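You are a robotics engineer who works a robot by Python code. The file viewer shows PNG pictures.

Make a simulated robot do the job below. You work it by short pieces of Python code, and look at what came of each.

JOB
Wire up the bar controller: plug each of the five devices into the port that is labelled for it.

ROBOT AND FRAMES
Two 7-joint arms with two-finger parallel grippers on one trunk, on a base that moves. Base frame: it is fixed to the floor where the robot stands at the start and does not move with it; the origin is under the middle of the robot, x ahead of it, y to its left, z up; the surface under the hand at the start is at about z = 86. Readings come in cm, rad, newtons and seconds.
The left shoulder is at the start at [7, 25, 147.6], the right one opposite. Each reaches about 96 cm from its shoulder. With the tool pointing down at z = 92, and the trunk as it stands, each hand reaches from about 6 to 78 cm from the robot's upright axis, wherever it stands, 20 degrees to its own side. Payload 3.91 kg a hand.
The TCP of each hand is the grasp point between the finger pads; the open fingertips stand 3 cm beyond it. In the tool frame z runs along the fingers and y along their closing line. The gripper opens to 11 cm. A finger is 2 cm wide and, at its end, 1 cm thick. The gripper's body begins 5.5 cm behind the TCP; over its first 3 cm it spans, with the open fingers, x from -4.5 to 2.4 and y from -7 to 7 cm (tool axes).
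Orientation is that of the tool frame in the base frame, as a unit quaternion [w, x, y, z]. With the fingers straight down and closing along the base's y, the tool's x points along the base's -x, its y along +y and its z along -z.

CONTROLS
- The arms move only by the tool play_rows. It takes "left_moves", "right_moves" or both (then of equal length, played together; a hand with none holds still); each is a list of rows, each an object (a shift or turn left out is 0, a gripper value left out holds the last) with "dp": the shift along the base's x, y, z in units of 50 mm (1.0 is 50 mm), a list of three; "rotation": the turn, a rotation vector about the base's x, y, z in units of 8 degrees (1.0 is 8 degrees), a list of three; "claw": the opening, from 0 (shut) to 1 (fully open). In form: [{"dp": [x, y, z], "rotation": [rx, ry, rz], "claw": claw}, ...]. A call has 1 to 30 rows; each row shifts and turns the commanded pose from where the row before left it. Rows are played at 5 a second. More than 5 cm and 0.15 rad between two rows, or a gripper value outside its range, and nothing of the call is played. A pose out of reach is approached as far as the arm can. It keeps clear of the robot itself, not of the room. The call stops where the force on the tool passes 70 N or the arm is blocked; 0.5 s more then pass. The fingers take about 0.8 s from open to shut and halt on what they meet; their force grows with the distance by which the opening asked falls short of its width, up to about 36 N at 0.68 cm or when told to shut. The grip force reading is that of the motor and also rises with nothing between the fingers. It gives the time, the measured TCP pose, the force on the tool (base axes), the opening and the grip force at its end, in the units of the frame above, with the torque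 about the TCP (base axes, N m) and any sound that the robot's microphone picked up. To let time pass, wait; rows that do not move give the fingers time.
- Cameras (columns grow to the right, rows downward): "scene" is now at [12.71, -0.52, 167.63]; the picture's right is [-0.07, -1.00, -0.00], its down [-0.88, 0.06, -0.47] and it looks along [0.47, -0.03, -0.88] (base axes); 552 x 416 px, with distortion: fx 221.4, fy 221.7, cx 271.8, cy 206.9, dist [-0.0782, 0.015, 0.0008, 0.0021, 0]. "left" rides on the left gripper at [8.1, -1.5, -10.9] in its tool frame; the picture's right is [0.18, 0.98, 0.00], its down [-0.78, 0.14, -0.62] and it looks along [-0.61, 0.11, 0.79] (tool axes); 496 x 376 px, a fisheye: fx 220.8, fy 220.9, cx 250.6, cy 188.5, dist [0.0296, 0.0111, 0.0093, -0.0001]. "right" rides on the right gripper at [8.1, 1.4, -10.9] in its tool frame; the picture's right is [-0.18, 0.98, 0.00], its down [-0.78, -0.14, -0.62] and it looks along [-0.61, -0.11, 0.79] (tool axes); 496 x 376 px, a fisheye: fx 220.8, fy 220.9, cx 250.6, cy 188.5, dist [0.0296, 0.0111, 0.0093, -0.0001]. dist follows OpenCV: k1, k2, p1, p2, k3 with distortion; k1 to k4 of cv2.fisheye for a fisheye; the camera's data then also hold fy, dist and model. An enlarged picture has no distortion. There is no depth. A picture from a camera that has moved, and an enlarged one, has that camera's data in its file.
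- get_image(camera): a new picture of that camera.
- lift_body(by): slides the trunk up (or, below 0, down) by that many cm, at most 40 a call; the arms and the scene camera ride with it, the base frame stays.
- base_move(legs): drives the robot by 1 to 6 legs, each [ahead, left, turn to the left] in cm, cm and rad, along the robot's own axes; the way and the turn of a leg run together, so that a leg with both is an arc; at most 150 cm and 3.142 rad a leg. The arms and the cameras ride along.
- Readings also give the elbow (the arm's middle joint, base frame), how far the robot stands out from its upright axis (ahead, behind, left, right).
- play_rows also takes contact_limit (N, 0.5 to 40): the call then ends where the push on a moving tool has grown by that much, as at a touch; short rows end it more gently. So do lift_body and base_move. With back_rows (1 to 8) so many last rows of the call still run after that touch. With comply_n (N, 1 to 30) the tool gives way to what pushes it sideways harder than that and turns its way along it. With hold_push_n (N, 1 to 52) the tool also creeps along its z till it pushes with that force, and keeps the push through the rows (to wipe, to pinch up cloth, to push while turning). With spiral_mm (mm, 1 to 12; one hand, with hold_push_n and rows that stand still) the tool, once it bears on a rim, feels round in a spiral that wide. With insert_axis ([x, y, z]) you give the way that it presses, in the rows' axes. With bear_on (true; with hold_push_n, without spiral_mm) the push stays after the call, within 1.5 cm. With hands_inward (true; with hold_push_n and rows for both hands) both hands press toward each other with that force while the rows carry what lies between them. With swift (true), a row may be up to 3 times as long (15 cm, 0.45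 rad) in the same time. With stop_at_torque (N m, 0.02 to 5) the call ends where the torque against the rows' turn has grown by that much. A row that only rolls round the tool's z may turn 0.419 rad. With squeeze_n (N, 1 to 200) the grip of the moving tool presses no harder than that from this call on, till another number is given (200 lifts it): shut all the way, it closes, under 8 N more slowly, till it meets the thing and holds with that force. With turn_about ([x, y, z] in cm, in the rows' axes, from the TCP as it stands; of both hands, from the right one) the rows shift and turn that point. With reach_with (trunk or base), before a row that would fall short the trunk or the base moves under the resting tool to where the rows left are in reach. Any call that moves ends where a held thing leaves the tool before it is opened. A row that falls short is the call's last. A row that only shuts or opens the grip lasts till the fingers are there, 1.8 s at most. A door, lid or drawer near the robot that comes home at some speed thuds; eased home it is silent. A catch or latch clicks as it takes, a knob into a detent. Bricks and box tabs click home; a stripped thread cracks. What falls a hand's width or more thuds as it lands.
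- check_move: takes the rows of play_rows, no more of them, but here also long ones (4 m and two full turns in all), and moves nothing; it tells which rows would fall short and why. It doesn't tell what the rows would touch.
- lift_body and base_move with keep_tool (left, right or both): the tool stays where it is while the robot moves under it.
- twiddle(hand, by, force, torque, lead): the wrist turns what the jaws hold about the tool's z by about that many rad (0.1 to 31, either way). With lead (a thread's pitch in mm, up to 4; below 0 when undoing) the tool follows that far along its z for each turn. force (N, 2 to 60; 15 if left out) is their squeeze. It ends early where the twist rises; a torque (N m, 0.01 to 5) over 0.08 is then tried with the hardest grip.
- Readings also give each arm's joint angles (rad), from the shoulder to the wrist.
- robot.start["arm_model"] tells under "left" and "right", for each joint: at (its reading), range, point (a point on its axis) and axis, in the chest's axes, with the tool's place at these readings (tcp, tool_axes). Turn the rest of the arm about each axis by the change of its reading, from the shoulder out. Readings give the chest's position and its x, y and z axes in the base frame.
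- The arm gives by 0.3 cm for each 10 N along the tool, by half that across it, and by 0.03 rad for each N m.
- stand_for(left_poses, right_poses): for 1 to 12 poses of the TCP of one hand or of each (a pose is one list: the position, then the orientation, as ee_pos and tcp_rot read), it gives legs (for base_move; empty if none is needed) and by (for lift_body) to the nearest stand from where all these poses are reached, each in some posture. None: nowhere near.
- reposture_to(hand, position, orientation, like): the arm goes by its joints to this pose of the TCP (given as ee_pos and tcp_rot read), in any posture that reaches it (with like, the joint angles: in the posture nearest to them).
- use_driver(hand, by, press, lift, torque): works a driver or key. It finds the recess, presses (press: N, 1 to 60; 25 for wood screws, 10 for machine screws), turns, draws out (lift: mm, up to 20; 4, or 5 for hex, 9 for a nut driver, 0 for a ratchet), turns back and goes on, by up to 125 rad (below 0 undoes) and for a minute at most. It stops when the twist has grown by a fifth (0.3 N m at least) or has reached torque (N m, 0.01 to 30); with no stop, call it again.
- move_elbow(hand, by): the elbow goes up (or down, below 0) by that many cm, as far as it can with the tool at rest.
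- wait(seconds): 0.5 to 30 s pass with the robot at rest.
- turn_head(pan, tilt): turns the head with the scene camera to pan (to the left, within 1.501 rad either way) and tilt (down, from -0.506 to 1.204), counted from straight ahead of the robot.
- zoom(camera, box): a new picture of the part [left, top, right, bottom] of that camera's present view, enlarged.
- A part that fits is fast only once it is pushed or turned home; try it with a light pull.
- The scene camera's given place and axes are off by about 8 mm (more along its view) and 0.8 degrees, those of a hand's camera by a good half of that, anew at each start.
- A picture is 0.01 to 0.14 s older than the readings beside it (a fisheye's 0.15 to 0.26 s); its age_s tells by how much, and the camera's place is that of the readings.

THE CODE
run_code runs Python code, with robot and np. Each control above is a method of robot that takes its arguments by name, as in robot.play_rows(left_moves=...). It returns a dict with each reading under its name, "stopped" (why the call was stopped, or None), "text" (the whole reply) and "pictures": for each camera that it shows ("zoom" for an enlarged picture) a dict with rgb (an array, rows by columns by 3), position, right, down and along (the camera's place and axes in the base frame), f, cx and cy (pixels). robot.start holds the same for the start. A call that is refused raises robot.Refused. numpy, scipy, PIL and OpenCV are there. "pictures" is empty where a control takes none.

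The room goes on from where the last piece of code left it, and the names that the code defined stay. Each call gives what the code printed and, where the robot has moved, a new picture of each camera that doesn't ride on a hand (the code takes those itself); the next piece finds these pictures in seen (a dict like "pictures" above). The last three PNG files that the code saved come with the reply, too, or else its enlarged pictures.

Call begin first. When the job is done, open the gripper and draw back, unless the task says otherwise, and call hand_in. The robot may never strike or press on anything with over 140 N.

Request:
begin()

```text
The code runs in /workdir/runs/start0.
t: 0.0
left_ee_pos: [59.57, 15.28, 116.37]
left_tcp_rot: [-0.001, 0.0, 1.0, 0.0]
left_ft_force: [0.8, 0.0, -0.5]
left_moment: [0.03, -0.01, 0.01]
left_gripper_width: 10.99
left_grip_force: 0.0
left_joint angles: [0.979, 0.541, -1.056, 1.684, 1.08, -1.782, 0.958]
left_elbow: [36.9, 44.01, 129.03]
right_ee_pos: [55.01, -35.64, 99.84]
right_tcp_rot: [-0.001, 0.0, 1.0, 0.0]
right_ft_force: [-0.6, -0.4, 0.0]
right_moment: [0.0, -0.02, 0.02]
right_gripper_width: 10.99
right_grip_force: 0.0
right_joint angles: [0.265, 0.422, -0.168, 1.6, 0.459, -1.789, 0.169]
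right_elbow: [18.4, -41.18, 112.77]
trunk travel left (down, up): [-91.1, 2.9]
robot x, y, heading: [-0.24, 0.06, 0.004]
stands out: [65.0, 29.0, 52.5, 48.4]
chest position: [0.6, 0.02, 147.67]
chest axes: [[1.0, 0.0, -0.0037], [0.0, 1.0, 0.0003], [0.0037, -0.0003, 1.0]]
head pan, tilt: [-0.066, 1.077]
at 0 s; pictures: scene
```

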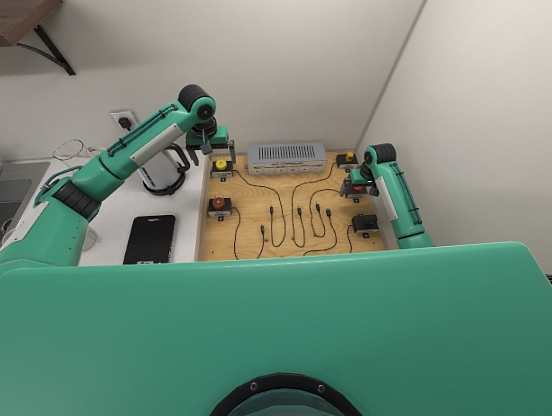

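```python
import numpy as np, cv2
from PIL import Image
print(robot.start.keys())
r=robot.zoom(camera="scene", box=[195,130,395,280])
z=r['pictures']['zoom']; print({k:v for k,v in z.items() if k!='rgb'}, z['rgb'].shape)
Image.fromarray(z['rgb']).save('a.png')
for c in ['left','right']:
    r=robot.get_image(camera=c)
    p=r['pictures'][c]; print({k:v for k,v in p.items() if k!='rgb'})
    Image.fromarray(p['rgb']).save(c+'.png')
print(robot.start['arm_model'])
```

```text
dict_keys(['stopped', 'text', 't', 'left_ee_pos', 'left_tcp_rot', 'left_ft_force', 'left_moment', 'left_gripper_width', 'left_grip_force', 'left_joint angles', 'left_elbow', 'right_ee_pos', 'right_tcp_rot', 'right_ft_force', 'right_moment', 'right_gripper_width', 'right_grip_force', 'right_joint angles', 'right_elbow', 'trunk travel left (down, up)', 'robot x, y, heading', 'stands out', 'chest position', 'chest axes', 'head pan, tilt', 'pictures', 'arm_model'])
{'position': array([ 12.71,  -0.52, 167.63]), 'right': array([-6.650e-02, -9.978e-01, -1.000e-04]), 'down': array([-0.8802,  0.0586, -0.471 ]), 'along': array([ 0.47  , -0.0313, -0.8821]), 'f': 594.9, 'cx': 210.9, 'cy': 214.2, 'age_s': 0.016} (417, 552, 3)
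{'position': array([ 51.68,  13.73, 127.21]), 'right': array([-0.1792,  0.9838,  0.0014]), 'down': array([0.7757, 0.1404, 0.6153]), 'along': array([ 0.6051,  0.1114, -0.7884]), 'f': 220.8, 'cx': 250.6, 'cy': 188.5, 'fy': 220.9, 'dist': array([ 0.0296,  0.0111,  0.0093, -0.0001]), 'model': 'fisheye', 'age_s': 0.25}
{'position': array([ 46.97, -34.5 , 110.69]), 'right': array([ 1.775e-01,  9.841e-01, -7.000e-04]), 'down': array([ 0.7758, -0.1394,  0.6154]), 'along': array([ 0.6055, -0.1098, -0.7882]), 'f': 220.8, 'cx': 250.6, 'cy': 188.5, 'fy': 220.9, 'dist': array([ 0.0296,  0.0111,  0.0093, -0.0001]), 'model': 'fisheye', 'age_s': 0.246}
{'left': {'at': [0.97861, 0.5407, -1.05627, 1.68354, 1.08123, -1.78181, 0.95749], 'range': [[-1.15192, 2.96706], [-0.40143, 2.56563], [-2.56563, 2.56563], [0.03491, 2.51327], [-2.86234, 2.86234], [-2.00713, 2.00713], [-3.00197, 3.00197]], 'point': [[6.46, 17.48, 0.05], [6.46, 25.04, 0.05], [15.02, 31.22, -5.66], [36.27, 44.14, -18.67], [44.49, 35.53, -17.06], [58.61, 15.41, -11.7], [58.65, 15.41, -17.2]], 'axis': [[0.0, -1.0, 0.0003], [0.5552, 0.0002, 0.8317], [-0.713, -0.5146, 0.4761], [-0.2727, -0.4221, -0.8646], [-0.5616, 0.7995, -0.2132], [-0.8177, -0.5757, -0.005], [-0.0063, 0.0003, 1.0]], 'slides': [False, False, False, False, False, False, False], 'tcp': [58.73, 15.41, -30.7], 'tool_axes': [[-1.0, -0.0001, -0.0063], [-0.0001, 1.0, -0.0003], [0.0063, -0.0003, -1.0]]}, 'right': {'at': [0.26494, 0.42167, -0.16808, 1.60117, 0.45972, -1.78879, 0.16982], 'range': [[-1.15192, 2.96706], [-0.40143, 2.56563], [-2.56563, 2.56563], [0.03491, 2.51327], [-2.86234, 2.86234], [-2.00713, 2.00713], [-3.00197, 3.00197]], 'point': [[6.46, -17.4, 0.06], [6.46, -24.96, 0.06], [9.37, -29.87, -10.49], [18.08, -41.03, -34.73], [30.0, -39.89, -33.84], [54.18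, -35.74, -28.25], [54.21, -35.74, -33.75]], 'axis': [[0.0, -1.0, 0.0003], [-0.9641, -0.0001, -0.2654], [0.2421, -0.4096, -0.8795], [0.0542, -0.8994, 0.4338], [0.9609, 0.165, 0.2222], [0.169, -0.9856, 0.0013], [0.0062, -0.0002, -1.0]], 'slides': [False, False, False, False, False, False, False], 'tcp': [54.3, -35.74, -47.25], 'tool_axes': [[-1.0, 0.0, -0.0062], [0.0, 1.0, -0.0002], [0.0062, -0.0002, -1.0]]}}
at 0 s; pictures: a.png, left.png, right.png
```

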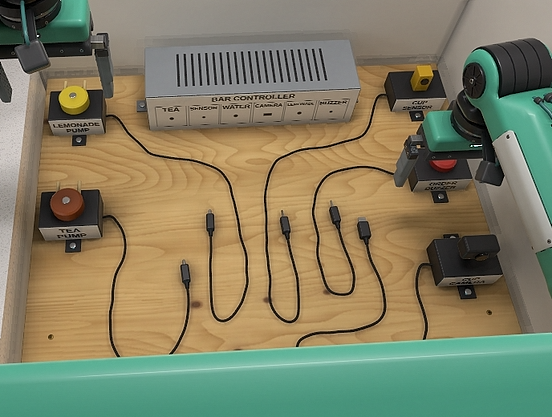

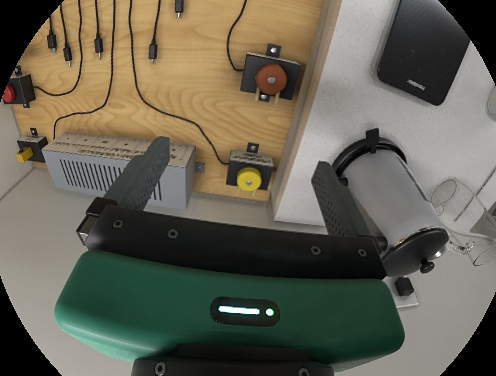

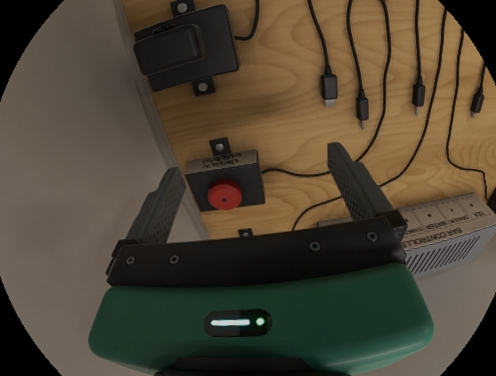

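```python
def Z(cam, box, name):
    r=robot.zoom(camera=cam, box=box)
    z=r['pictures']['zoom']
    Image.fromarray(z['rgb']).save(name)
    return z
z1=Z('scene',[243,135,335,190],'a.png')
z2=Z('scene',[250,195,340,262],'b.png')
z3=Z('right',[300,20,496,170],'c.png')
```

```text
at 0 s; pictures: a.png, b.png, c.png
```

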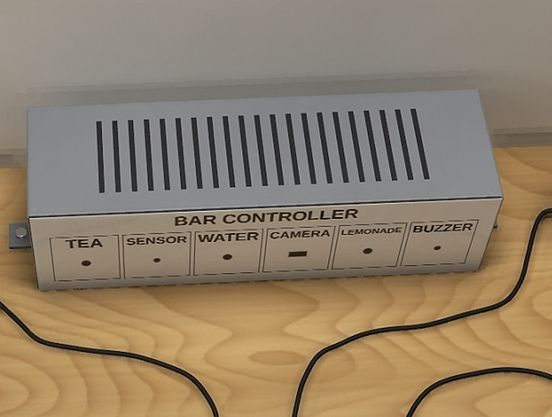

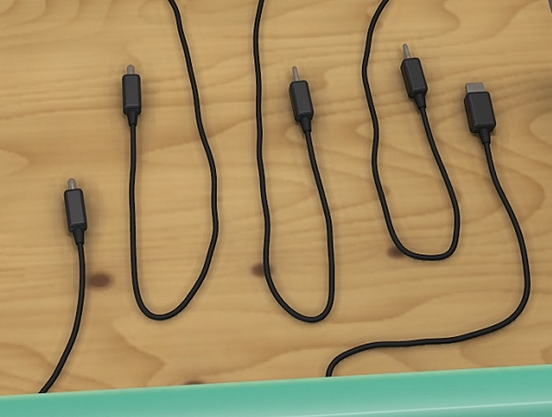

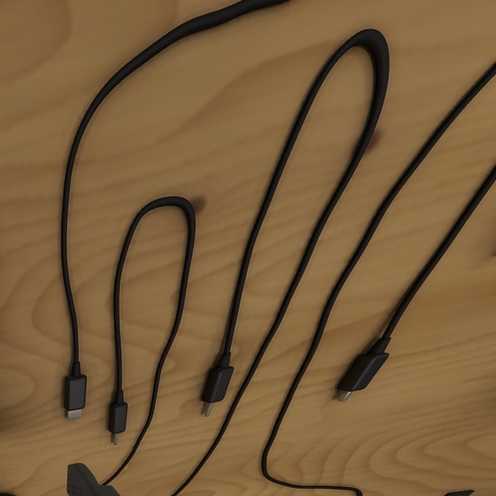

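```python
from scipy.spatial.transform import Rotation as Rot
def ray(p,u,v):
    f=p['f']; fy=p.get('fy',f)
    if 'dist' in p and p.get('model')=='fisheye':
        K=np.array([[f,0,p['cx']],[0,fy,p['cy']],[0,0,1.]])
        x,y=cv2.fisheye.undistortPoints(np.array([[[u,v]]],float),K,np.array(p['dist'],float))[0,0]
    elif 'dist' in p:
        K=np.array([[f,0,p['cx']],[0,fy,p['cy']],[0,0,1.]])
        x,y=cv2.undistortPoints(np.array([[[u,v]]],float),K,np.array(p['dist'],float))[0,0]
    else:
        x=(u-p['cx'])/f; y=(v-p['cy'])/fy
    d=np.array(p['along'])+x*np.array(p['right'])+y*np.array(p['down'])
    return np.array(p['position'],float), d/np.linalg.norm(d)
def onz(p,u,v,z):
    o,d=ray(p,u,v); return o+d*(z-o[2])/d[2]
def tri(obs):
    A=np.zeros((3,3));b=np.zeros(3);rs=[]
    for p,u,v in obs:
        o,d=ray(p,u,v);M=np.eye(3)-np.outer(d,d);A+=M;b+=M@o;rs.append((o,M))
    X=np.linalg.solve(A,b)
    return X,[round(float(np.linalg.norm(M@(X-o))),2) for o,M in rs]
def proj(p,X):
    d=np.array(X,float)-p['position']; c=np.array([d@p['right'],d@p['down'],d@p['along']])
    f=p['f']; fy=p.get('fy',f)
    if p.get('model')=='fisheye':
        r=np.hypot(c[0],c[1]);th=np.arctan2(r,c[2]);k=p['dist']
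        td=th*(1+k[0]*th**2+k[1]*th**4+k[2]*th**6+k[3]*th**8)
        return np.array([p['cx']+f*td*c[0]/r,p['cy']+fy*td*c[1]/r])
    return np.array([p['cx']+f*c[0]/c[2],p['cy']+fy*c[1]/c[2]])
np.set_printoptions(precision=2,suppress=True,linewidth=160)
pl=robot.get_image(camera='left')['pictures']['left']
pr=robot.get_image(camera='right')['pictures']['right']
print({k:v for k,v in z3.items() if k!='rgb'})
print('P5',tri([(z2,479,108),(z3,75,392),(pr,329,87)]))
print('P4',tri([(z2,413,76),(z3,118,416),(pl,52,41)]))
print('P3',tri([(z2,301,100),(z3,218,384),(pl,98,45)]))
print('P2',tri([(z2,132,93),(z3,363,371),(pl,153,51)]))
print('P1',tri([(z2,75,210),(pl,180,5)]))
for n,(u,v) in dict(TEA=(86,263),SENSOR=(157,260),WATER=(228,257),CAM=(298,254),LEM=(368,251),BUZ=(437,248),bl=(38,290),br=(478,271),tl=(29,216),tr=(503,197)).items():
    print(n,onz(z1,u,v,86),onz(z1,u,v,89))
z4=Z('left',[20,0,260,215],'a.png')
z5=Z('scene',[325,140,395,250],'b.png')
z6=Z('scene',[195,150,265,262],'c.png')
```

```text
{'position': array([ 46.97, -34.5 , 110.69]), 'right': array([ 0.18,  0.98, -0.  ]), 'down': array([ 0.78, -0.14,  0.62]), 'along': array([ 0.61, -0.11, -0.79]), 'f': 240.8, 'cx': -20.7, 'cy': 516.3, 'age_s': 0.246}
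P5 (array([ 52.96, -26.65,  85.64]), [0.6, 0.27, 0.33])
P4 (array([ 53.67, -23.14,  89.31]), [1.41, 1.43, 1.14])
P3 (array([ 54.05, -14.67,  86.65]), [0.72, 0.49, 0.28])
P2 (array([55.19, -3.13, 86.74]), [0.63, 0.45, 0.2])
P1 (array([46.87,  0.9 , 85.46]), [0.18, 0.18])
TEA [75.1   2.03 86.  ] [72.81  1.93 89.  ]
SENSOR [75.03 -3.46 86.  ] [72.74 -3.35 89.  ]
WATER [74.95 -8.96 86.  ] [72.66 -8.65 89.  ]
CAM [ 74.88 -14.4   86.  ] [ 72.59 -13.89  89.  ]
LEM [ 74.8  -19.86  86.  ] [ 72.52 -19.15  89.  ]
BUZ [ 74.73 -25.25  86.  ] [ 72.45 -24.34  89.  ]
bl [72.79  5.77 86.  ] [70.59  5.54 89.  ]
br [ 72.33 -28.04  86.  ] [ 70.14 -27.03  89.  ]
tl [80.    6.35 86.  ] [77.53  6.1  89.  ]
tr [ 79.41 -31.3   86.  ] [ 76.96 -30.17  89.  ]
at 0 s; pictures: a.png, b.png, c.png
```

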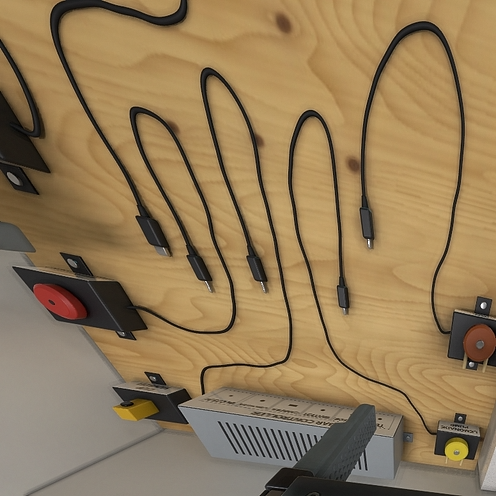

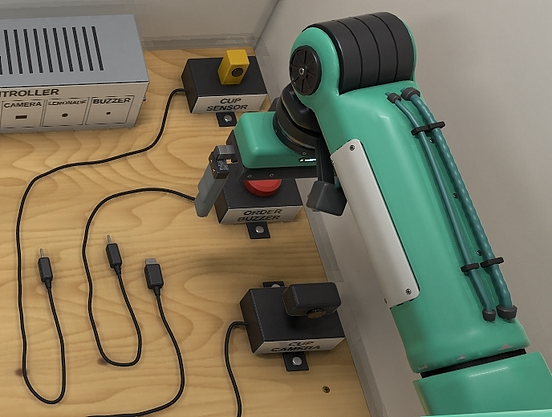

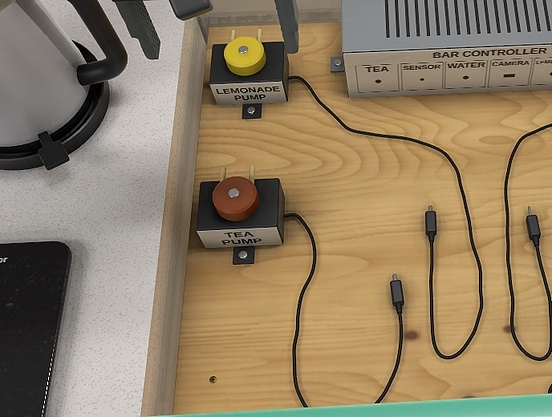

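```python
import pickle,time
S={'r':robot.start}
def q2R(q): return Rot.from_quat([q[1],q[2],q[3],q[0]])
def R2q(R):
    q=R.as_quat(); return [float(q[3]),float(q[0]),float(q[1]),float(q[2])]
R0=Rot.from_matrix(np.array([[-1,0,0],[0,1,0],[0,0,-1.]]))
def ori(yaw=0,pitch=0,roll=0):
    # degrees; pitch>0: fingers point forward (hand leans back); roll about base x
    return Rot.from_euler('z',yaw,degrees=True)*Rot.from_euler('y',-pitch,degrees=True)*Rot.from_euler('x',roll,degrees=True)*R0
def upd(r):
    if 'right_ee_pos' in r: S['r']=r
    return r
def pose(h):
    r=S['r']; return np.array(r[h+'_ee_pos'],float), q2R(r[h+'_tcp_rot'])
def show(h):
    r=S['r'];p,R=pose(h)
    e=(R*R0.inv()).as_euler('ZYX',degrees=True)
    print(h,'pos',p,'yaw,pitch,roll',np.array([e[0],-e[1],e[2]]),'F',r[h+'_ft_force'],'M',r[h+'_moment'],'w',r[h+'_gripper_width'],'gf',r[h+'_grip_force'],'stop',r['stopped'],'t',r['t'])
def mkrows(dp,rv,step=3.0,rstep=0.1,claw=None,n=None):
    dp=np.array(dp,float);rv=np.array(rv,float)
    if n is None: n=int(max(1,np.ceil(np.linalg.norm(dp)/step),np.ceil(np.linalg.norm(rv)/rstep)))
    rows=[]
    for i in range(n):
        d={'dp':[float(x) for x in dp/n/5],'rotation':[float(x) for x in rv/n/np.radians(8)]}
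        if claw is not None: d['claw']=claw
        rows.append(d)
    return rows
def play(h,rows,**kw):
    r=upd(robot.play_rows(**{h+'_moves':rows},**kw))
    return r
def go(h,pos=None,R=None,step=3.0,rstep=0.1,claw=None,quiet=False,**kw):
    p0,Rc=pose(h)
    dp=np.zeros(3) if pos is None else np.array(pos,float)-p0
    rv=np.zeros(3) if R is None else (R*Rc.inv()).as_rotvec()
    rows=mkrows(dp,rv,step,rstep,claw)
    for i in range(0,len(rows),30):
        r=play(h,rows[i:i+30],**kw)
        if r['stopped']: break
    if not quiet or r['stopped']: show(h)
    return r
def chk(h,pos,R=None):
    p0,Rc=pose(h)
    rv=np.zeros(3) if R is None else (R*Rc.inv()).as_rotvec()
    return robot.check_move(**{h+'_moves':mkrows(np.array(pos,float)-p0,rv)})['text']
def img(c,name=None):
    r=robot.get_image(camera=c); p=r['pictures'][c]
    if name: Image.fromarray(p['rgb']).save(name)
    return p
go('right',[55,-35.6,104],R0)
r=go('right',[58,-14,104],R0)
print(r['text'])
print(chk('right',[70,2,91.5],R0))
print(chk('right',[70,-24.5,91.5],R0))
print(chk('left',[70,-3.3,91.5],R0))
p=img('right','right.png')
```

```text
right pos [ 54.89 -35.65 104.25] yaw,pitch,roll [ 0.   -0.11  0.  ] F [-1.0, -0.2, 0.4] M [0.01, 0.04, 0.0] w 10.99 gf 0.0 stop None t 1.5
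right pos [ 58.06 -13.93 103.96] yaw,pitch,roll [ 0.    0.23 -0.11] F [0.1, 0.6, 0.3] M [0.0, -0.02, 0.02] w 10.99 gf 0.0 stop None t 4.2
t: 4.2
left_ee_pos: [59.45, 15.41, 116.49]
left_tcp_rot: [-0.001, 0.0, 1.0, 0.0]
left_ft_force: [1.0, -0.1, 0.1]
left_moment: [0.02, 0.01, -0.01]
left_gripper_width: 10.99
left_grip_force: 0.1
left_joint angles: [0.977, 0.541, -1.056, 1.684, 1.082, -1.782, 0.958]
left_elbow: [36.43, 44.08, 128.72]
right_ee_pos: [58.06, -13.93, 103.96]
right_tcp_rot: [0.002, 0.0, 1.0, -0.001]
right_ft_force: [0.1, 0.6, 0.3]
right_moment: [0.0, -0.02, 0.02]
right_gripper_width: 10.99
right_grip_force: 0.0
right_joint angles: [0.433, 0.113, -0.417, 1.576, 0.279, -1.918, 0.442]
right_elbow: [25.36, -28.83, 112.2]
right joints allow a turn about the tool's z of: [1.396, -4.014]
trunk travel left (down, up): [-91.1, 2.9]
robot x, y, heading: [-0.24, 0.06, 0.004]
stands out: [65.0, 29.0, 52.6, 35.7]
chest position: [0.47, 0.09, 147.56]
chest axes: [[1.0, 0.0001, -0.0039], [-0.0001, 1.0, -0.0005], [0.0039, 0.0005, 1.0]]
head pan, tilt: [-0.066, 1.077]
right hand would fall short: row 8 (row 8: the arm is stretched; short by 0.8 cm and 0.0 rad; the last pose is in reach with the trunk moved by -5.0 cm; with reach_with the robot looks for a place from which the rows are in reach)
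every row is in reach
left hand would fall short: row 11 (row 11: joint 4 at its end (1 is at the shoulder); short by 1.6 cm and 0.0 rad; the last pose is in reach with the trunk moved by -5.0 cm; with reach_with the robot looks for a place from which the rows are in reach)
at 4 s; pictures: scene, right.png
```

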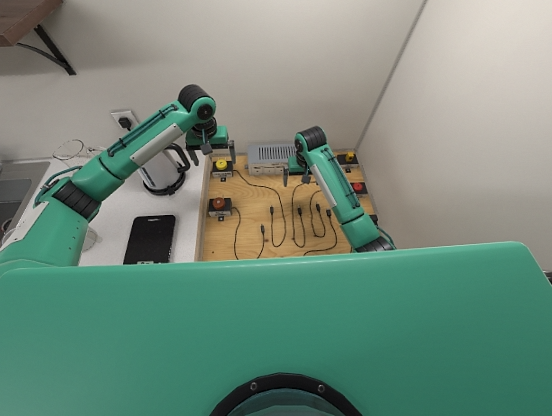

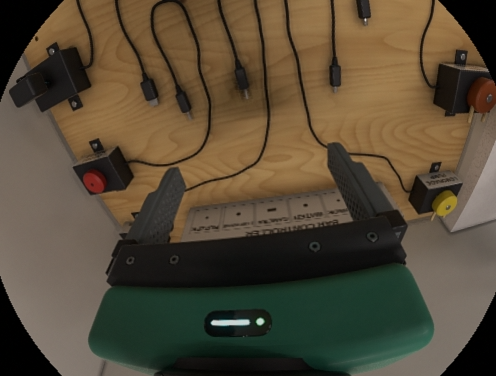

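```python
def flip(p):
    q=dict(p);H,W=p['rgb'].shape[:2]
    q['rgb']=p['rgb'][::-1,::-1].copy();q['right']=-np.array(p['right']);q['down']=-np.array(p['down'])
    q['cx']=W-1-p['cx'];q['cy']=H-1-p['cy'];return q
def zoomat(cam,X,half=41,name=None,p=None):
    if p is None: p=img(cam)
    u,v=proj(p,X);H,W=p['rgb'].shape[:2]
    u=float(np.clip(u,half,W-half));v=float(np.clip(v,half,H-half))
    z=robot.zoom(camera=cam,box=[int(u-half),int(v-half),int(u+half),int(v+half)])['pictures']['zoom']
    if cam!='scene': z=flip(z)
    if name: Image.fromarray(z['rgb']).save(name)
    return z
t0=time.time()
p=img('right')
za=zoomat('right',[72.6,-16,89],60,'a.png',p)
zb=zoomat('right',[54,-18,86.5],60,'b.png',p)
zc=zoomat('right',[54,-14.6,86.5],30,'c.png',p)
print(time.time()-t0)
for z in (za,zb,zc): print({k:v for k,v in z.items() if k!='rgb'})
```

```text
3.9423296451568604
{'position': array([ 49.91, -12.67, 114.87]), 'right': array([-0.18, -0.98,  0.  ]), 'down': array([-0.77,  0.14, -0.62]), 'along': array([ 0.61, -0.11, -0.79]), 'f': 862.1, 'cx': 266.0, 'cy': 301.0, 'age_s': 0.234}
{'position': array([ 49.91, -12.67, 114.87]), 'right': array([-0.18, -0.98,  0.  ]), 'down': array([-0.77,  0.14, -0.62]), 'along': array([ 0.61, -0.11, -0.79]), 'f': 642.4, 'cx': 109.19999999999999, 'cy': -147.39999999999998, 'age_s': 0.234}
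{'position': array([ 49.91, -12.67, 114.87]), 'right': array([-0.18, -0.98,  0.  ]), 'down': array([-0.77,  0.14, -0.62]), 'along': array([ 0.61, -0.11, -0.79]), 'f': 1374.3, 'cx': 176.89999999999998, 'cy': -558.4000000000001, 'age_s': 0.234}
at 4 s; pictures: a.png, b.png, c.png
```

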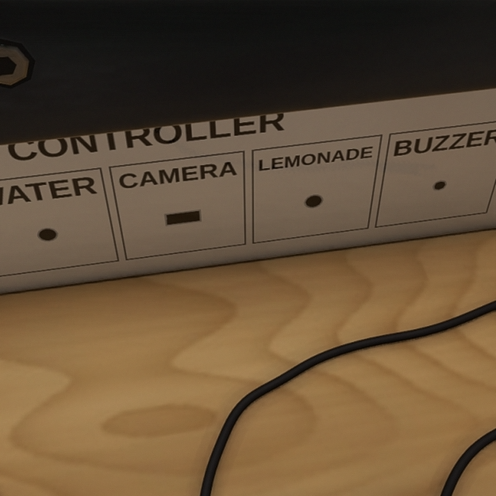

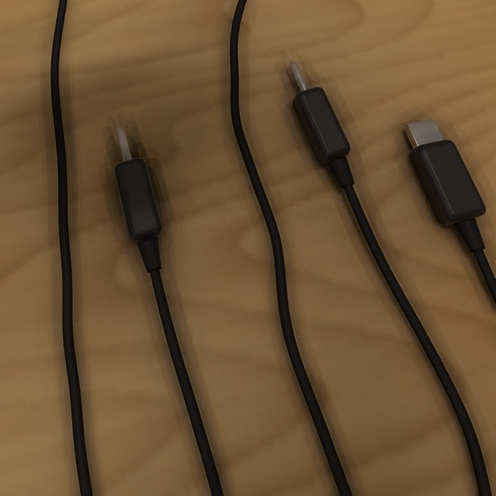

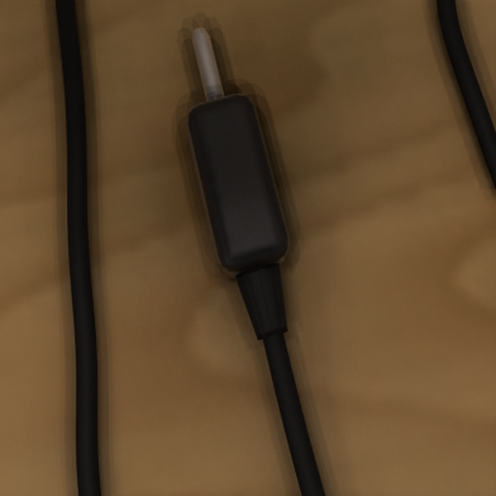

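```python
ps=seen['scene'] if 'scene' in seen else robot.start['pictures']['scene']
ps0=robot.start['pictures']['scene']
print({k:v for k,v in ps0.items() if k!='rgb'})
for uv in [(425,0),(357,148),(395,245),(385,245),(199,260),(211,155),(204,155),(193,262),(300,148),(100,160)]:
    print(uv,onz(ps0,*uv,86),onz(ps0,*uv,92))
z=Z('scene',[320,110,552,290],'a.png')
z=Z('scene',[100,110,300,270],'b.png')
```

```text
{'position': array([ 12.71,  -0.52, 167.63]), 'right': array([-0.07, -1.  , -0.  ]), 'down': array([-0.88,  0.06, -0.47]), 'along': array([ 0.47, -0.03, -0.88]), 'f': 221.4, 'cx': 271.8, 'cy': 206.9, 'fy': 221.7, 'dist': array([-0.08,  0.01,  0.  ,  0.  ,  0.  ]), 'model': 'radial', 'age_s': 0.016}
(425, 0) [ 281.41 -172.09   86.  ] [ 261.66 -159.48   92.  ]
(357, 148) [ 86.43 -47.74  86.  ] [ 81.01 -44.27  92.  ]
(395, 245) [ 36.19 -50.32  86.  ] [ 34.47 -46.66  92.  ]
(385, 245) [ 36.51 -46.29  86.  ] [ 34.76 -42.93  92.  ]
(199, 260) [35.53 25.37 86.  ] [33.85 23.47 92.  ]
(211, 155) [86.57 24.1  86.  ] [81.14 22.29 92.  ]
(204, 155) [86.85 27.54 86.  ] [81.4  25.48 92.  ]
(193, 262) [34.89 27.59 86.  ] [33.26 25.53 92.  ]
(300, 148) [ 87.95 -19.38  86.  ] [ 82.42 -18.    92.  ]
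(100, 160) [88.57 80.88 86.  ] [82.99 74.9  92.  ]
at 4 s; pictures: a.png, b.png
```

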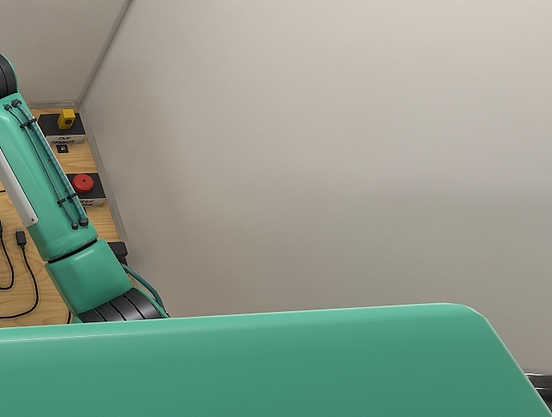

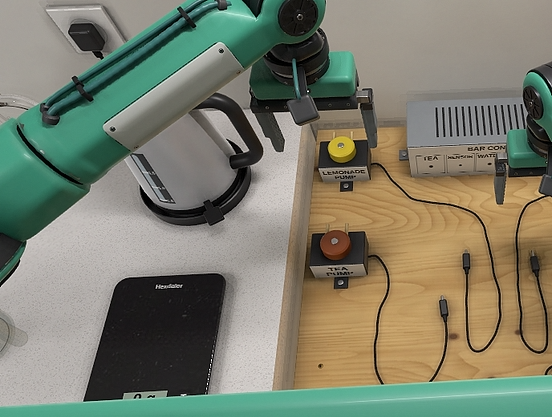

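```python
CAL=[]
def grab(h='right',pts=None):
    robot.wait(seconds=0.5)
    r=upd(robot.wait(seconds=0.5))
    p=img(h); d=dict(pose=pose(h),full=p,z=[],h=h)
    H,W=p['rgb'].shape[:2]
    for X,half in (pts or [([72.6,-0.7,89],45),([72.6,-11.3,89],45),([72.6,-22,89],45),([54,-20,86.5],55),([54,-6,86.5],55),([64,-12,86],55)]):
        u,v=proj(p,X)
        if 10<u<W-10 and 10<v<260:
            d['z'].append(zoomat(h,X,half,None,p))
    return d
CAL.append(grab())
for pos,o in [([54,-14,101],(0,20,0)),([59,-8,99],(15,10,0)),([61,-18,99],(-20,10,0)),([55,-6,102],(-25,25,0))]:
    print(chk('right',pos,ori(*o)))
    r=go('right',pos,ori(*o)); print(r['right_elbow'],r['right_joint angles'],r['stands out'])
    if r['stopped'] or r['right_elbow'][1]<-41: break
    CAL.append(grab())
def sheet(ims,name,cols=3,scale=1):
    ims=[np.array(Image.fromarray(i).resize((int(i.shape[1]*scale),int(i.shape[0]*scale)))) for i in ims]
    h=max(i.shape[0] for i in ims);w=max(i.shape[1] for i in ims);rows=(len(ims)+cols-1)//cols
    M=np.zeros((rows*h,cols*w,3),np.uint8)
    for k,i in enumerate(ims): M[(k//cols)*h:(k//cols)*h+i.shape[0],(k%cols)*w:(k%cols)*w+i.shape[1]]=i
    Image.fromarray(M).save(name)
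sheet([flip(c['full'])['rgb'] for c in CAL],'a.png')
```

```text
every row is in reach
right pos [ 54.05 -14.21 100.97] yaw,pitch,roll [ 0.12 19.92 -0.02] F [0.4, -0.1, -0.3] M [0.0, 0.0, 0.0] w 10.99 gf 0.1 stop None t 6.6
[16.14, -32.05, 109.22] [0.188, 0.201, -0.48, 1.82, 0.099, -1.58, 0.508] [65.1, 29.0, 52.5, 39.3]
every row is in reach
right pos [58.83 -7.98 99.03] yaw,pitch,roll [14.78 10.05 -0.15] F [-0.2, -0.5, 0.8] M [-0.01, -0.02, 0.02] w 10.99 gf 0.1 stop None t 8.9
[23.97, -27.82, 111.51] [0.398, 0.098, -0.559, 1.51, 0.237, -1.628, 0.298] [65.0, 29.0, 52.6, 35.3]
every row is in reach
right pos [ 61.36 -18.16  99.14] yaw,pitch,roll [-19.87   9.65   0.06] F [0.7, -0.6, -0.2] M [-0.01, 0.03, 0.02] w 10.99 gf 0.0 stop None t 11.8
[23.49, -28.7, 111.27] [0.375, 0.11, -0.34, 1.492, 0.12, -1.676, 0.667] [65.1, 29.0, 52.6, 35.6]
every row is in reach
right pos [ 55.04  -5.75 101.9 ] yaw,pitch,roll [-25.19  25.38   0.35] F [-0.2, 0.4, 0.1] M [0.02, 0.0, 0.02] w 10.99 gf 0.0 stop None t 14.3
[18.2, -23.08, 109.2] [0.236, -0.023, -0.592, 1.695, -0.264, -1.662, 0.979] [65.1, 29.0, 52.6, 31.7]
at 15 s; pictures: scene, a.png
```

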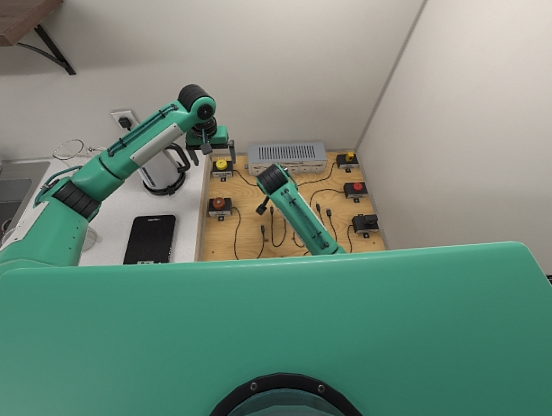

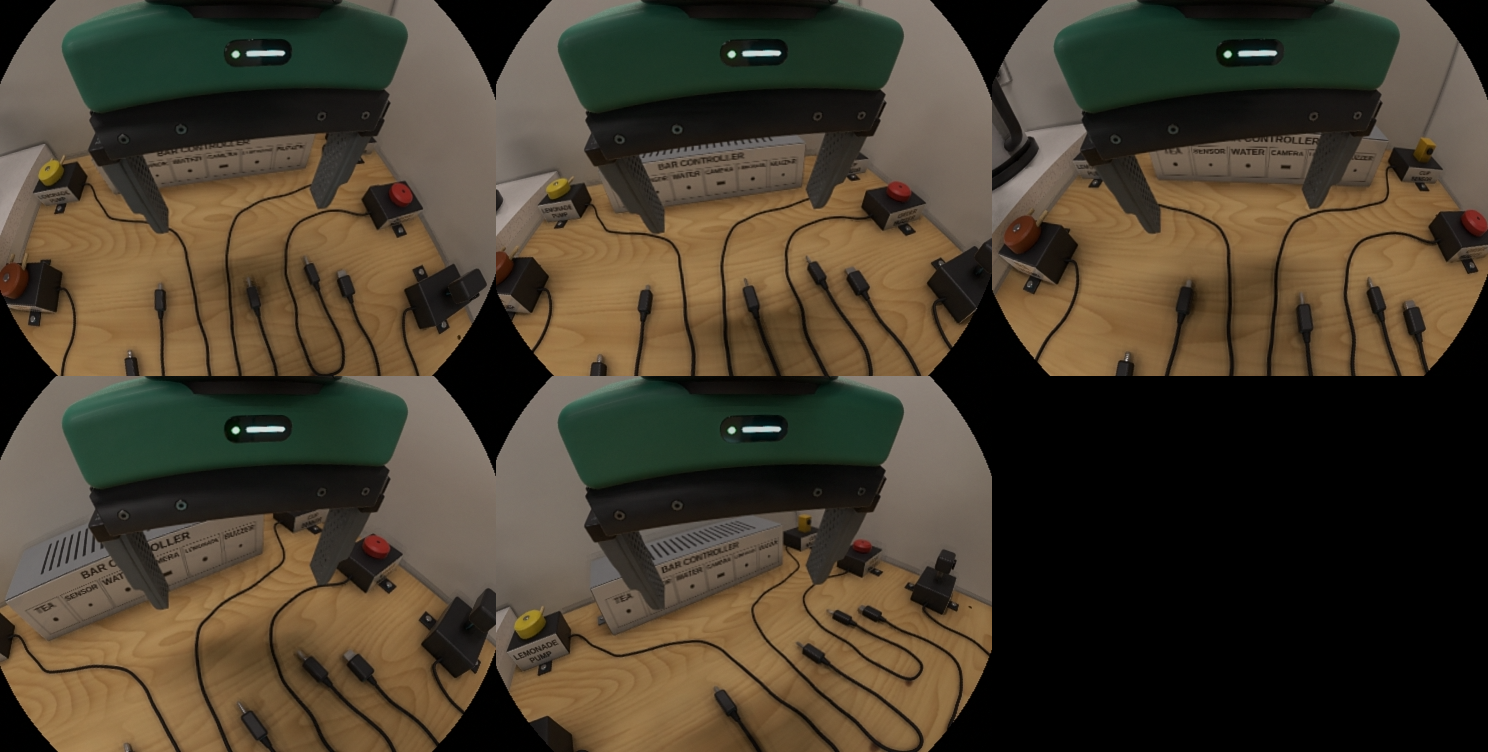

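```python
for pos,o in [([60,-4,96],(0,15,0)),([62,-10,97],(0,15,-20)),([62,-16,97],(0,15,20)),([62,-21,95],(0,10,0)),([52,-18,96],(0,5,0))]:
    print(chk('right',pos,ori(*o)))
    r=go('right',pos,ori(*o)); print(r['right_elbow'],r['right_joint angles'],r['stands out'])
    if r['stopped'] or r['right_elbow'][1]<-41: break
    CAL.append(grab())
for c in CAL:
    p,R=c['pose'];f=c['full']
    print(R.inv().apply(f['position']-p), np.round(R.inv().apply(f['along']),4).tolist(), np.round(R.inv().apply(f['right']),4).tolist())
sheet([flip(c['full'])['rgb'] for c in CAL[5:]],'a.png')
sheet([z['rgb'] for z in CAL[5]['z']],'b.png')
```

```text
every row is in reach
right pos [59.69 -4.03 95.95] yaw,pitch,roll [ 0.12 14.82 -0.02] F [0.7, -0.8, -0.1] M [-0.01, -0.03, 0.0] w 10.99 gf 0.1 stop None t 16.9
[23.39, -24.23, 111.29] [0.38, 0.002, -0.583, 1.4, 0.066, -1.499, 0.574] [65.0, 29.0, 52.6, 31.8]
every row is in reach
right pos [62.12 -9.92 97.13] yaw,pitch,roll [ -0.05  14.94 -19.96] F [0.0, 0.1, -0.7] M [-0.03, 0.04, 0.0] w 10.99 gf 0.0 stop None t 19.2
[26.73, -24.68, 112.96] [0.473, 0.023, -0.654, 1.306, -0.134, -1.667, 0.63] [65.1, 29.0, 52.6, 32.5]
every row is in reach
right pos [ 62.03 -16.24  97.07] yaw,pitch,roll [-0.14 15.27 20.12] F [0.1, 0.0, 0.4] M [-0.01, 0.0, 0.0] w 10.99 gf 0.1 stop None t 22.1
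[21.05, -32.66, 110.96] [0.325, 0.208, -0.314, 1.47, 0.559, -1.368, 0.236] [65.0, 29.0, 52.6, 39.8]
every row is in reach
right pos [ 61.93 -20.8   94.94] yaw,pitch,roll [-0.2  10.1  -0.33] F [1.4, -0.8, 0.8] M [-0.01, -0.02, 0.0] w 10.99 gf 0.0 stop None t 24.5
[23.15, -33.33, 111.69] [0.382, 0.236, -0.428, 1.412, 0.291, -1.506, 0.375] [65.2, 29.0, 52.5, 41.2]
every row is in reach
right pos [ 51.84 -18.09  96.16] yaw,pitch,roll [0.   4.93 0.  ] F [-0.3, 0.2, -0.3] M [0.02, -0.02, -0.02] w 10.99 gf 0.0 stop None t 26.8
[17.04, -33.99, 110.0] [0.211, 0.253, -0.445, 1.689, 0.283, -1.686, 0.466] [65.0, 29.0, 52.5, 41.7]
[  8.1    1.24 -10.95] [-0.6061, -0.1096, 0.7879] [-0.1764, 0.9843, 0.0013]
[  8.07   1.38 -10.94] [-0.6072, -0.1072, 0.7872] [-0.1767, 0.9843, -0.0022]
[  8.04   1.34 -11.01] [-0.605, -0.1112, 0.7885] [-0.1798, 0.9836, 0.0008]
[  8.09   1.4  -11.01] [-0.6061, -0.1066, 0.7882] [-0.1768, 0.9843, -0.0027]
[  8.13   1.28 -11.  ] [-0.6065, -0.1091, 0.7875] [-0.1794, 0.9838, -0.0018]
[  7.99   1.34 -10.85] [-0.6059, -0.1127, 0.7876] [-0.1808, 0.9835, 0.0017]
[  8.03   1.33 -10.92] [-0.6043, -0.1115, 0.7889] [-0.1792, 0.9838, 0.0018]
[  8.14   1.35 -10.9 ] [-0.605, -0.1105, 0.7886] [-0.1802, 0.9837, -0.0005]
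[  8.32   1.24 -10.98] [-0.607, -0.1071, 0.7875] [-0.1779, 0.9841, -0.0032]
[  7.98   1.22 -10.93] [-0.6048, -0.1103, 0.7887] [-0.178, 0.984, 0.0011]
at 28 s; pictures: scene, a.png, b.png
```

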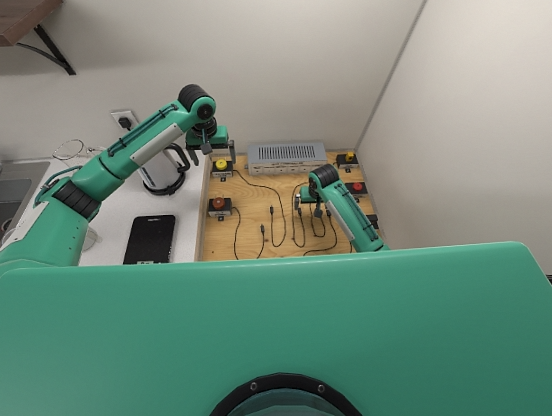

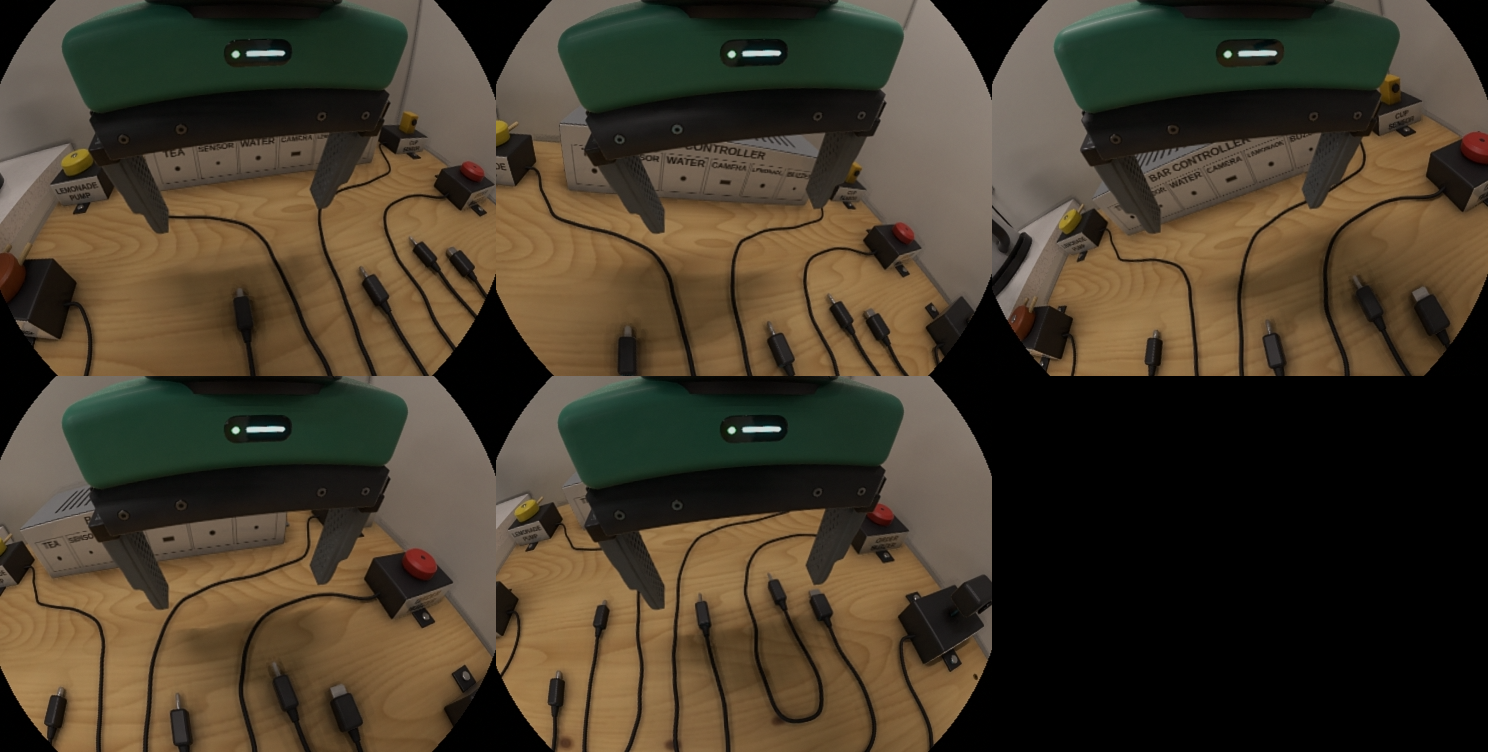

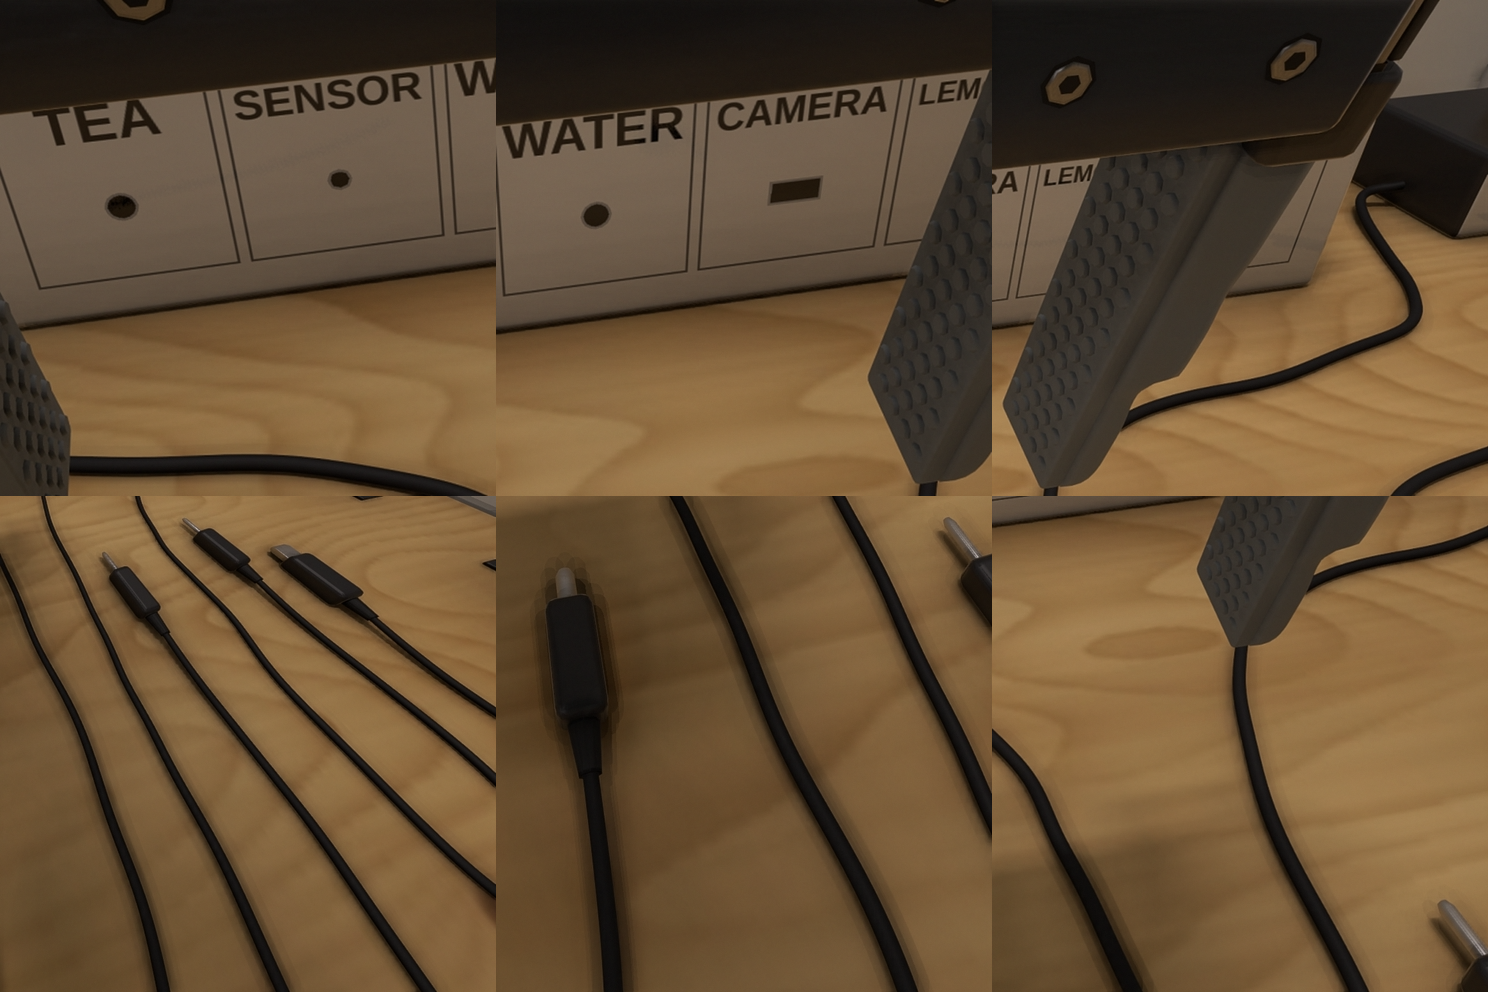

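```python
from scipy.optimize import least_squares
def camR(p):
    M=np.stack([p['right'],p['down'],p['along']],1); return Rot.from_matrix(M)
def projN(p,X):
    d=np.asarray(X,float)-p['position']; c=np.stack([d@p['right'],d@p['down'],d@p['along']],-1)
    f=p['f']; fy=p.get('fy',f)
    if p.get('model')=='fisheye':
        r=np.hypot(c[...,0],c[...,1])+1e-12;th=np.arctan2(r,c[...,2]);k=p['dist']
        td=th*(1+k[0]*th**2+k[1]*th**4+k[2]*th**6+k[3]*th**8)
        return np.stack([p['cx']+f*td*c[...,0]/r,p['cy']+fy*td*c[...,1]/r],-1)
    zz=np.where(c[...,2]>1e-3,c[...,2],1e-3)
    return np.stack([p['cx']+f*c[...,0]/zz,p['cy']+fy*c[...,1]/zz],-1)
def rect(p,G):
    uv=projN(p,G).astype(np.float32);H,W=p['rgb'].shape[:2]
    m=(uv[...,0]>1)&(uv[...,0]<W-2)&(uv[...,1]>1)&(uv[...,1]<H-2)
    return cv2.remap(p['rgb'],uv[...,0],uv[...,1],cv2.INTER_LINEAR),m
def gridface(x,y0,y1,z0,z1,res):
    ys=np.arange(y1,y0,-res);zs=np.arange(z1,z0,-res);Y,Zz=np.meshgrid(ys,zs);return np.stack([np.full_like(Y,x),Y,Zz],-1)
def gridboard(z,x0,x1,y0,y1,res):
    ys=np.arange(y1,y0,-res);xs=np.arange(x1,x0,-res);Y,X=np.meshgrid(ys,xs);return np.stack([X,Y,np.full_like(Y,z)],-1)
def mosaic(zs,G):
    out=np.zeros(G.shape[:2]+(3,),np.uint8);M=np.zeros(G.shape[:2],bool)
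    for z in zs[::-1]:
        i,m=rect(z,G);out[m]=i[m];M|=m
    return out,M
# camera-derived tool pose vs reading
offs=np.array([c['pose'][1].inv().apply(c['full']['position']-c['pose'][0]) for c in CAL]);print(offs.mean(0),offs.std(0))
Rtc=Rot.from_matrix(np.array([(c['pose'][1].inv()*camR(c['full'])).as_matrix() for c in CAL])).mean()
print(np.round(Rtc.as_matrix(),4).tolist())
for c in CAL:
    Rt=camR(c['full'])*Rtc.inv(); pt=c['full']['position']-Rt.apply(offs.mean(0)); e=(Rt*R0.inv()).as_euler('ZYX',degrees=True)
    print(pt,e,'noise',c['pose'][0]-pt)
GF=gridface(72.6,-29,6,85,96,0.03)
sheet([mosaic(c['z'],GF)[0] for c in CAL],'a.png',cols=2,scale=0.65)
GB=gridboard(86,44,74,-32,6,0.05)
sheet([mosaic(c['z'],GB)[0] for c in CAL],'b.png',cols=4,scale=0.5)
```

```text
[  8.09   1.31 -10.95] [0.09 0.06 0.05]
[[-0.1785, -0.7754, -0.6058], [0.9839, -0.1409, -0.1096], [-0.0004, -0.6156, 0.7881]]
[ 58.05 -14.02 103.96] [ 0.12 -0.23 -0.21] noise [ 0.    0.08 -0.01]
[ 54.07 -14.11 100.99] [  0.23 -20.01   0.03] noise [-0.03 -0.1  -0.01]
[58.83 -7.91 98.86] [ 14.69 -10.13  -0.09] noise [-0.02 -0.01 -0.07]
[ 61.38 -18.03  99.19] [-19.66  -9.66   0.17] noise [-0.04 -0.12 -0.06]
[ 54.97  -5.76 101.95] [-25.21 -25.35   0.3 ] noise [ 0.06 -0.   -0.03]
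[59.81 -4.06 95.87] [ -0.14 -14.85  -0.09] noise [-0.12  0.02  0.06]
[62.19 -9.94 97.12] [ -0.03 -14.83 -19.95] noise [-0.05  0.03  0.02]
[ 61.97 -16.2   97.  ] [ -0.18 -15.08  20.04] noise [ 0.05 -0.04  0.06]
[ 61.71 -20.82  94.93] [ -0.16 -10.18  -0.18] noise [0.22 0.04 0.  ]
[ 51.98 -18.06  96.04] [-0.09 -4.74  0.04] noise [-0.09  0.1   0.02]
at 28 s; pictures: a.png, b.png
```

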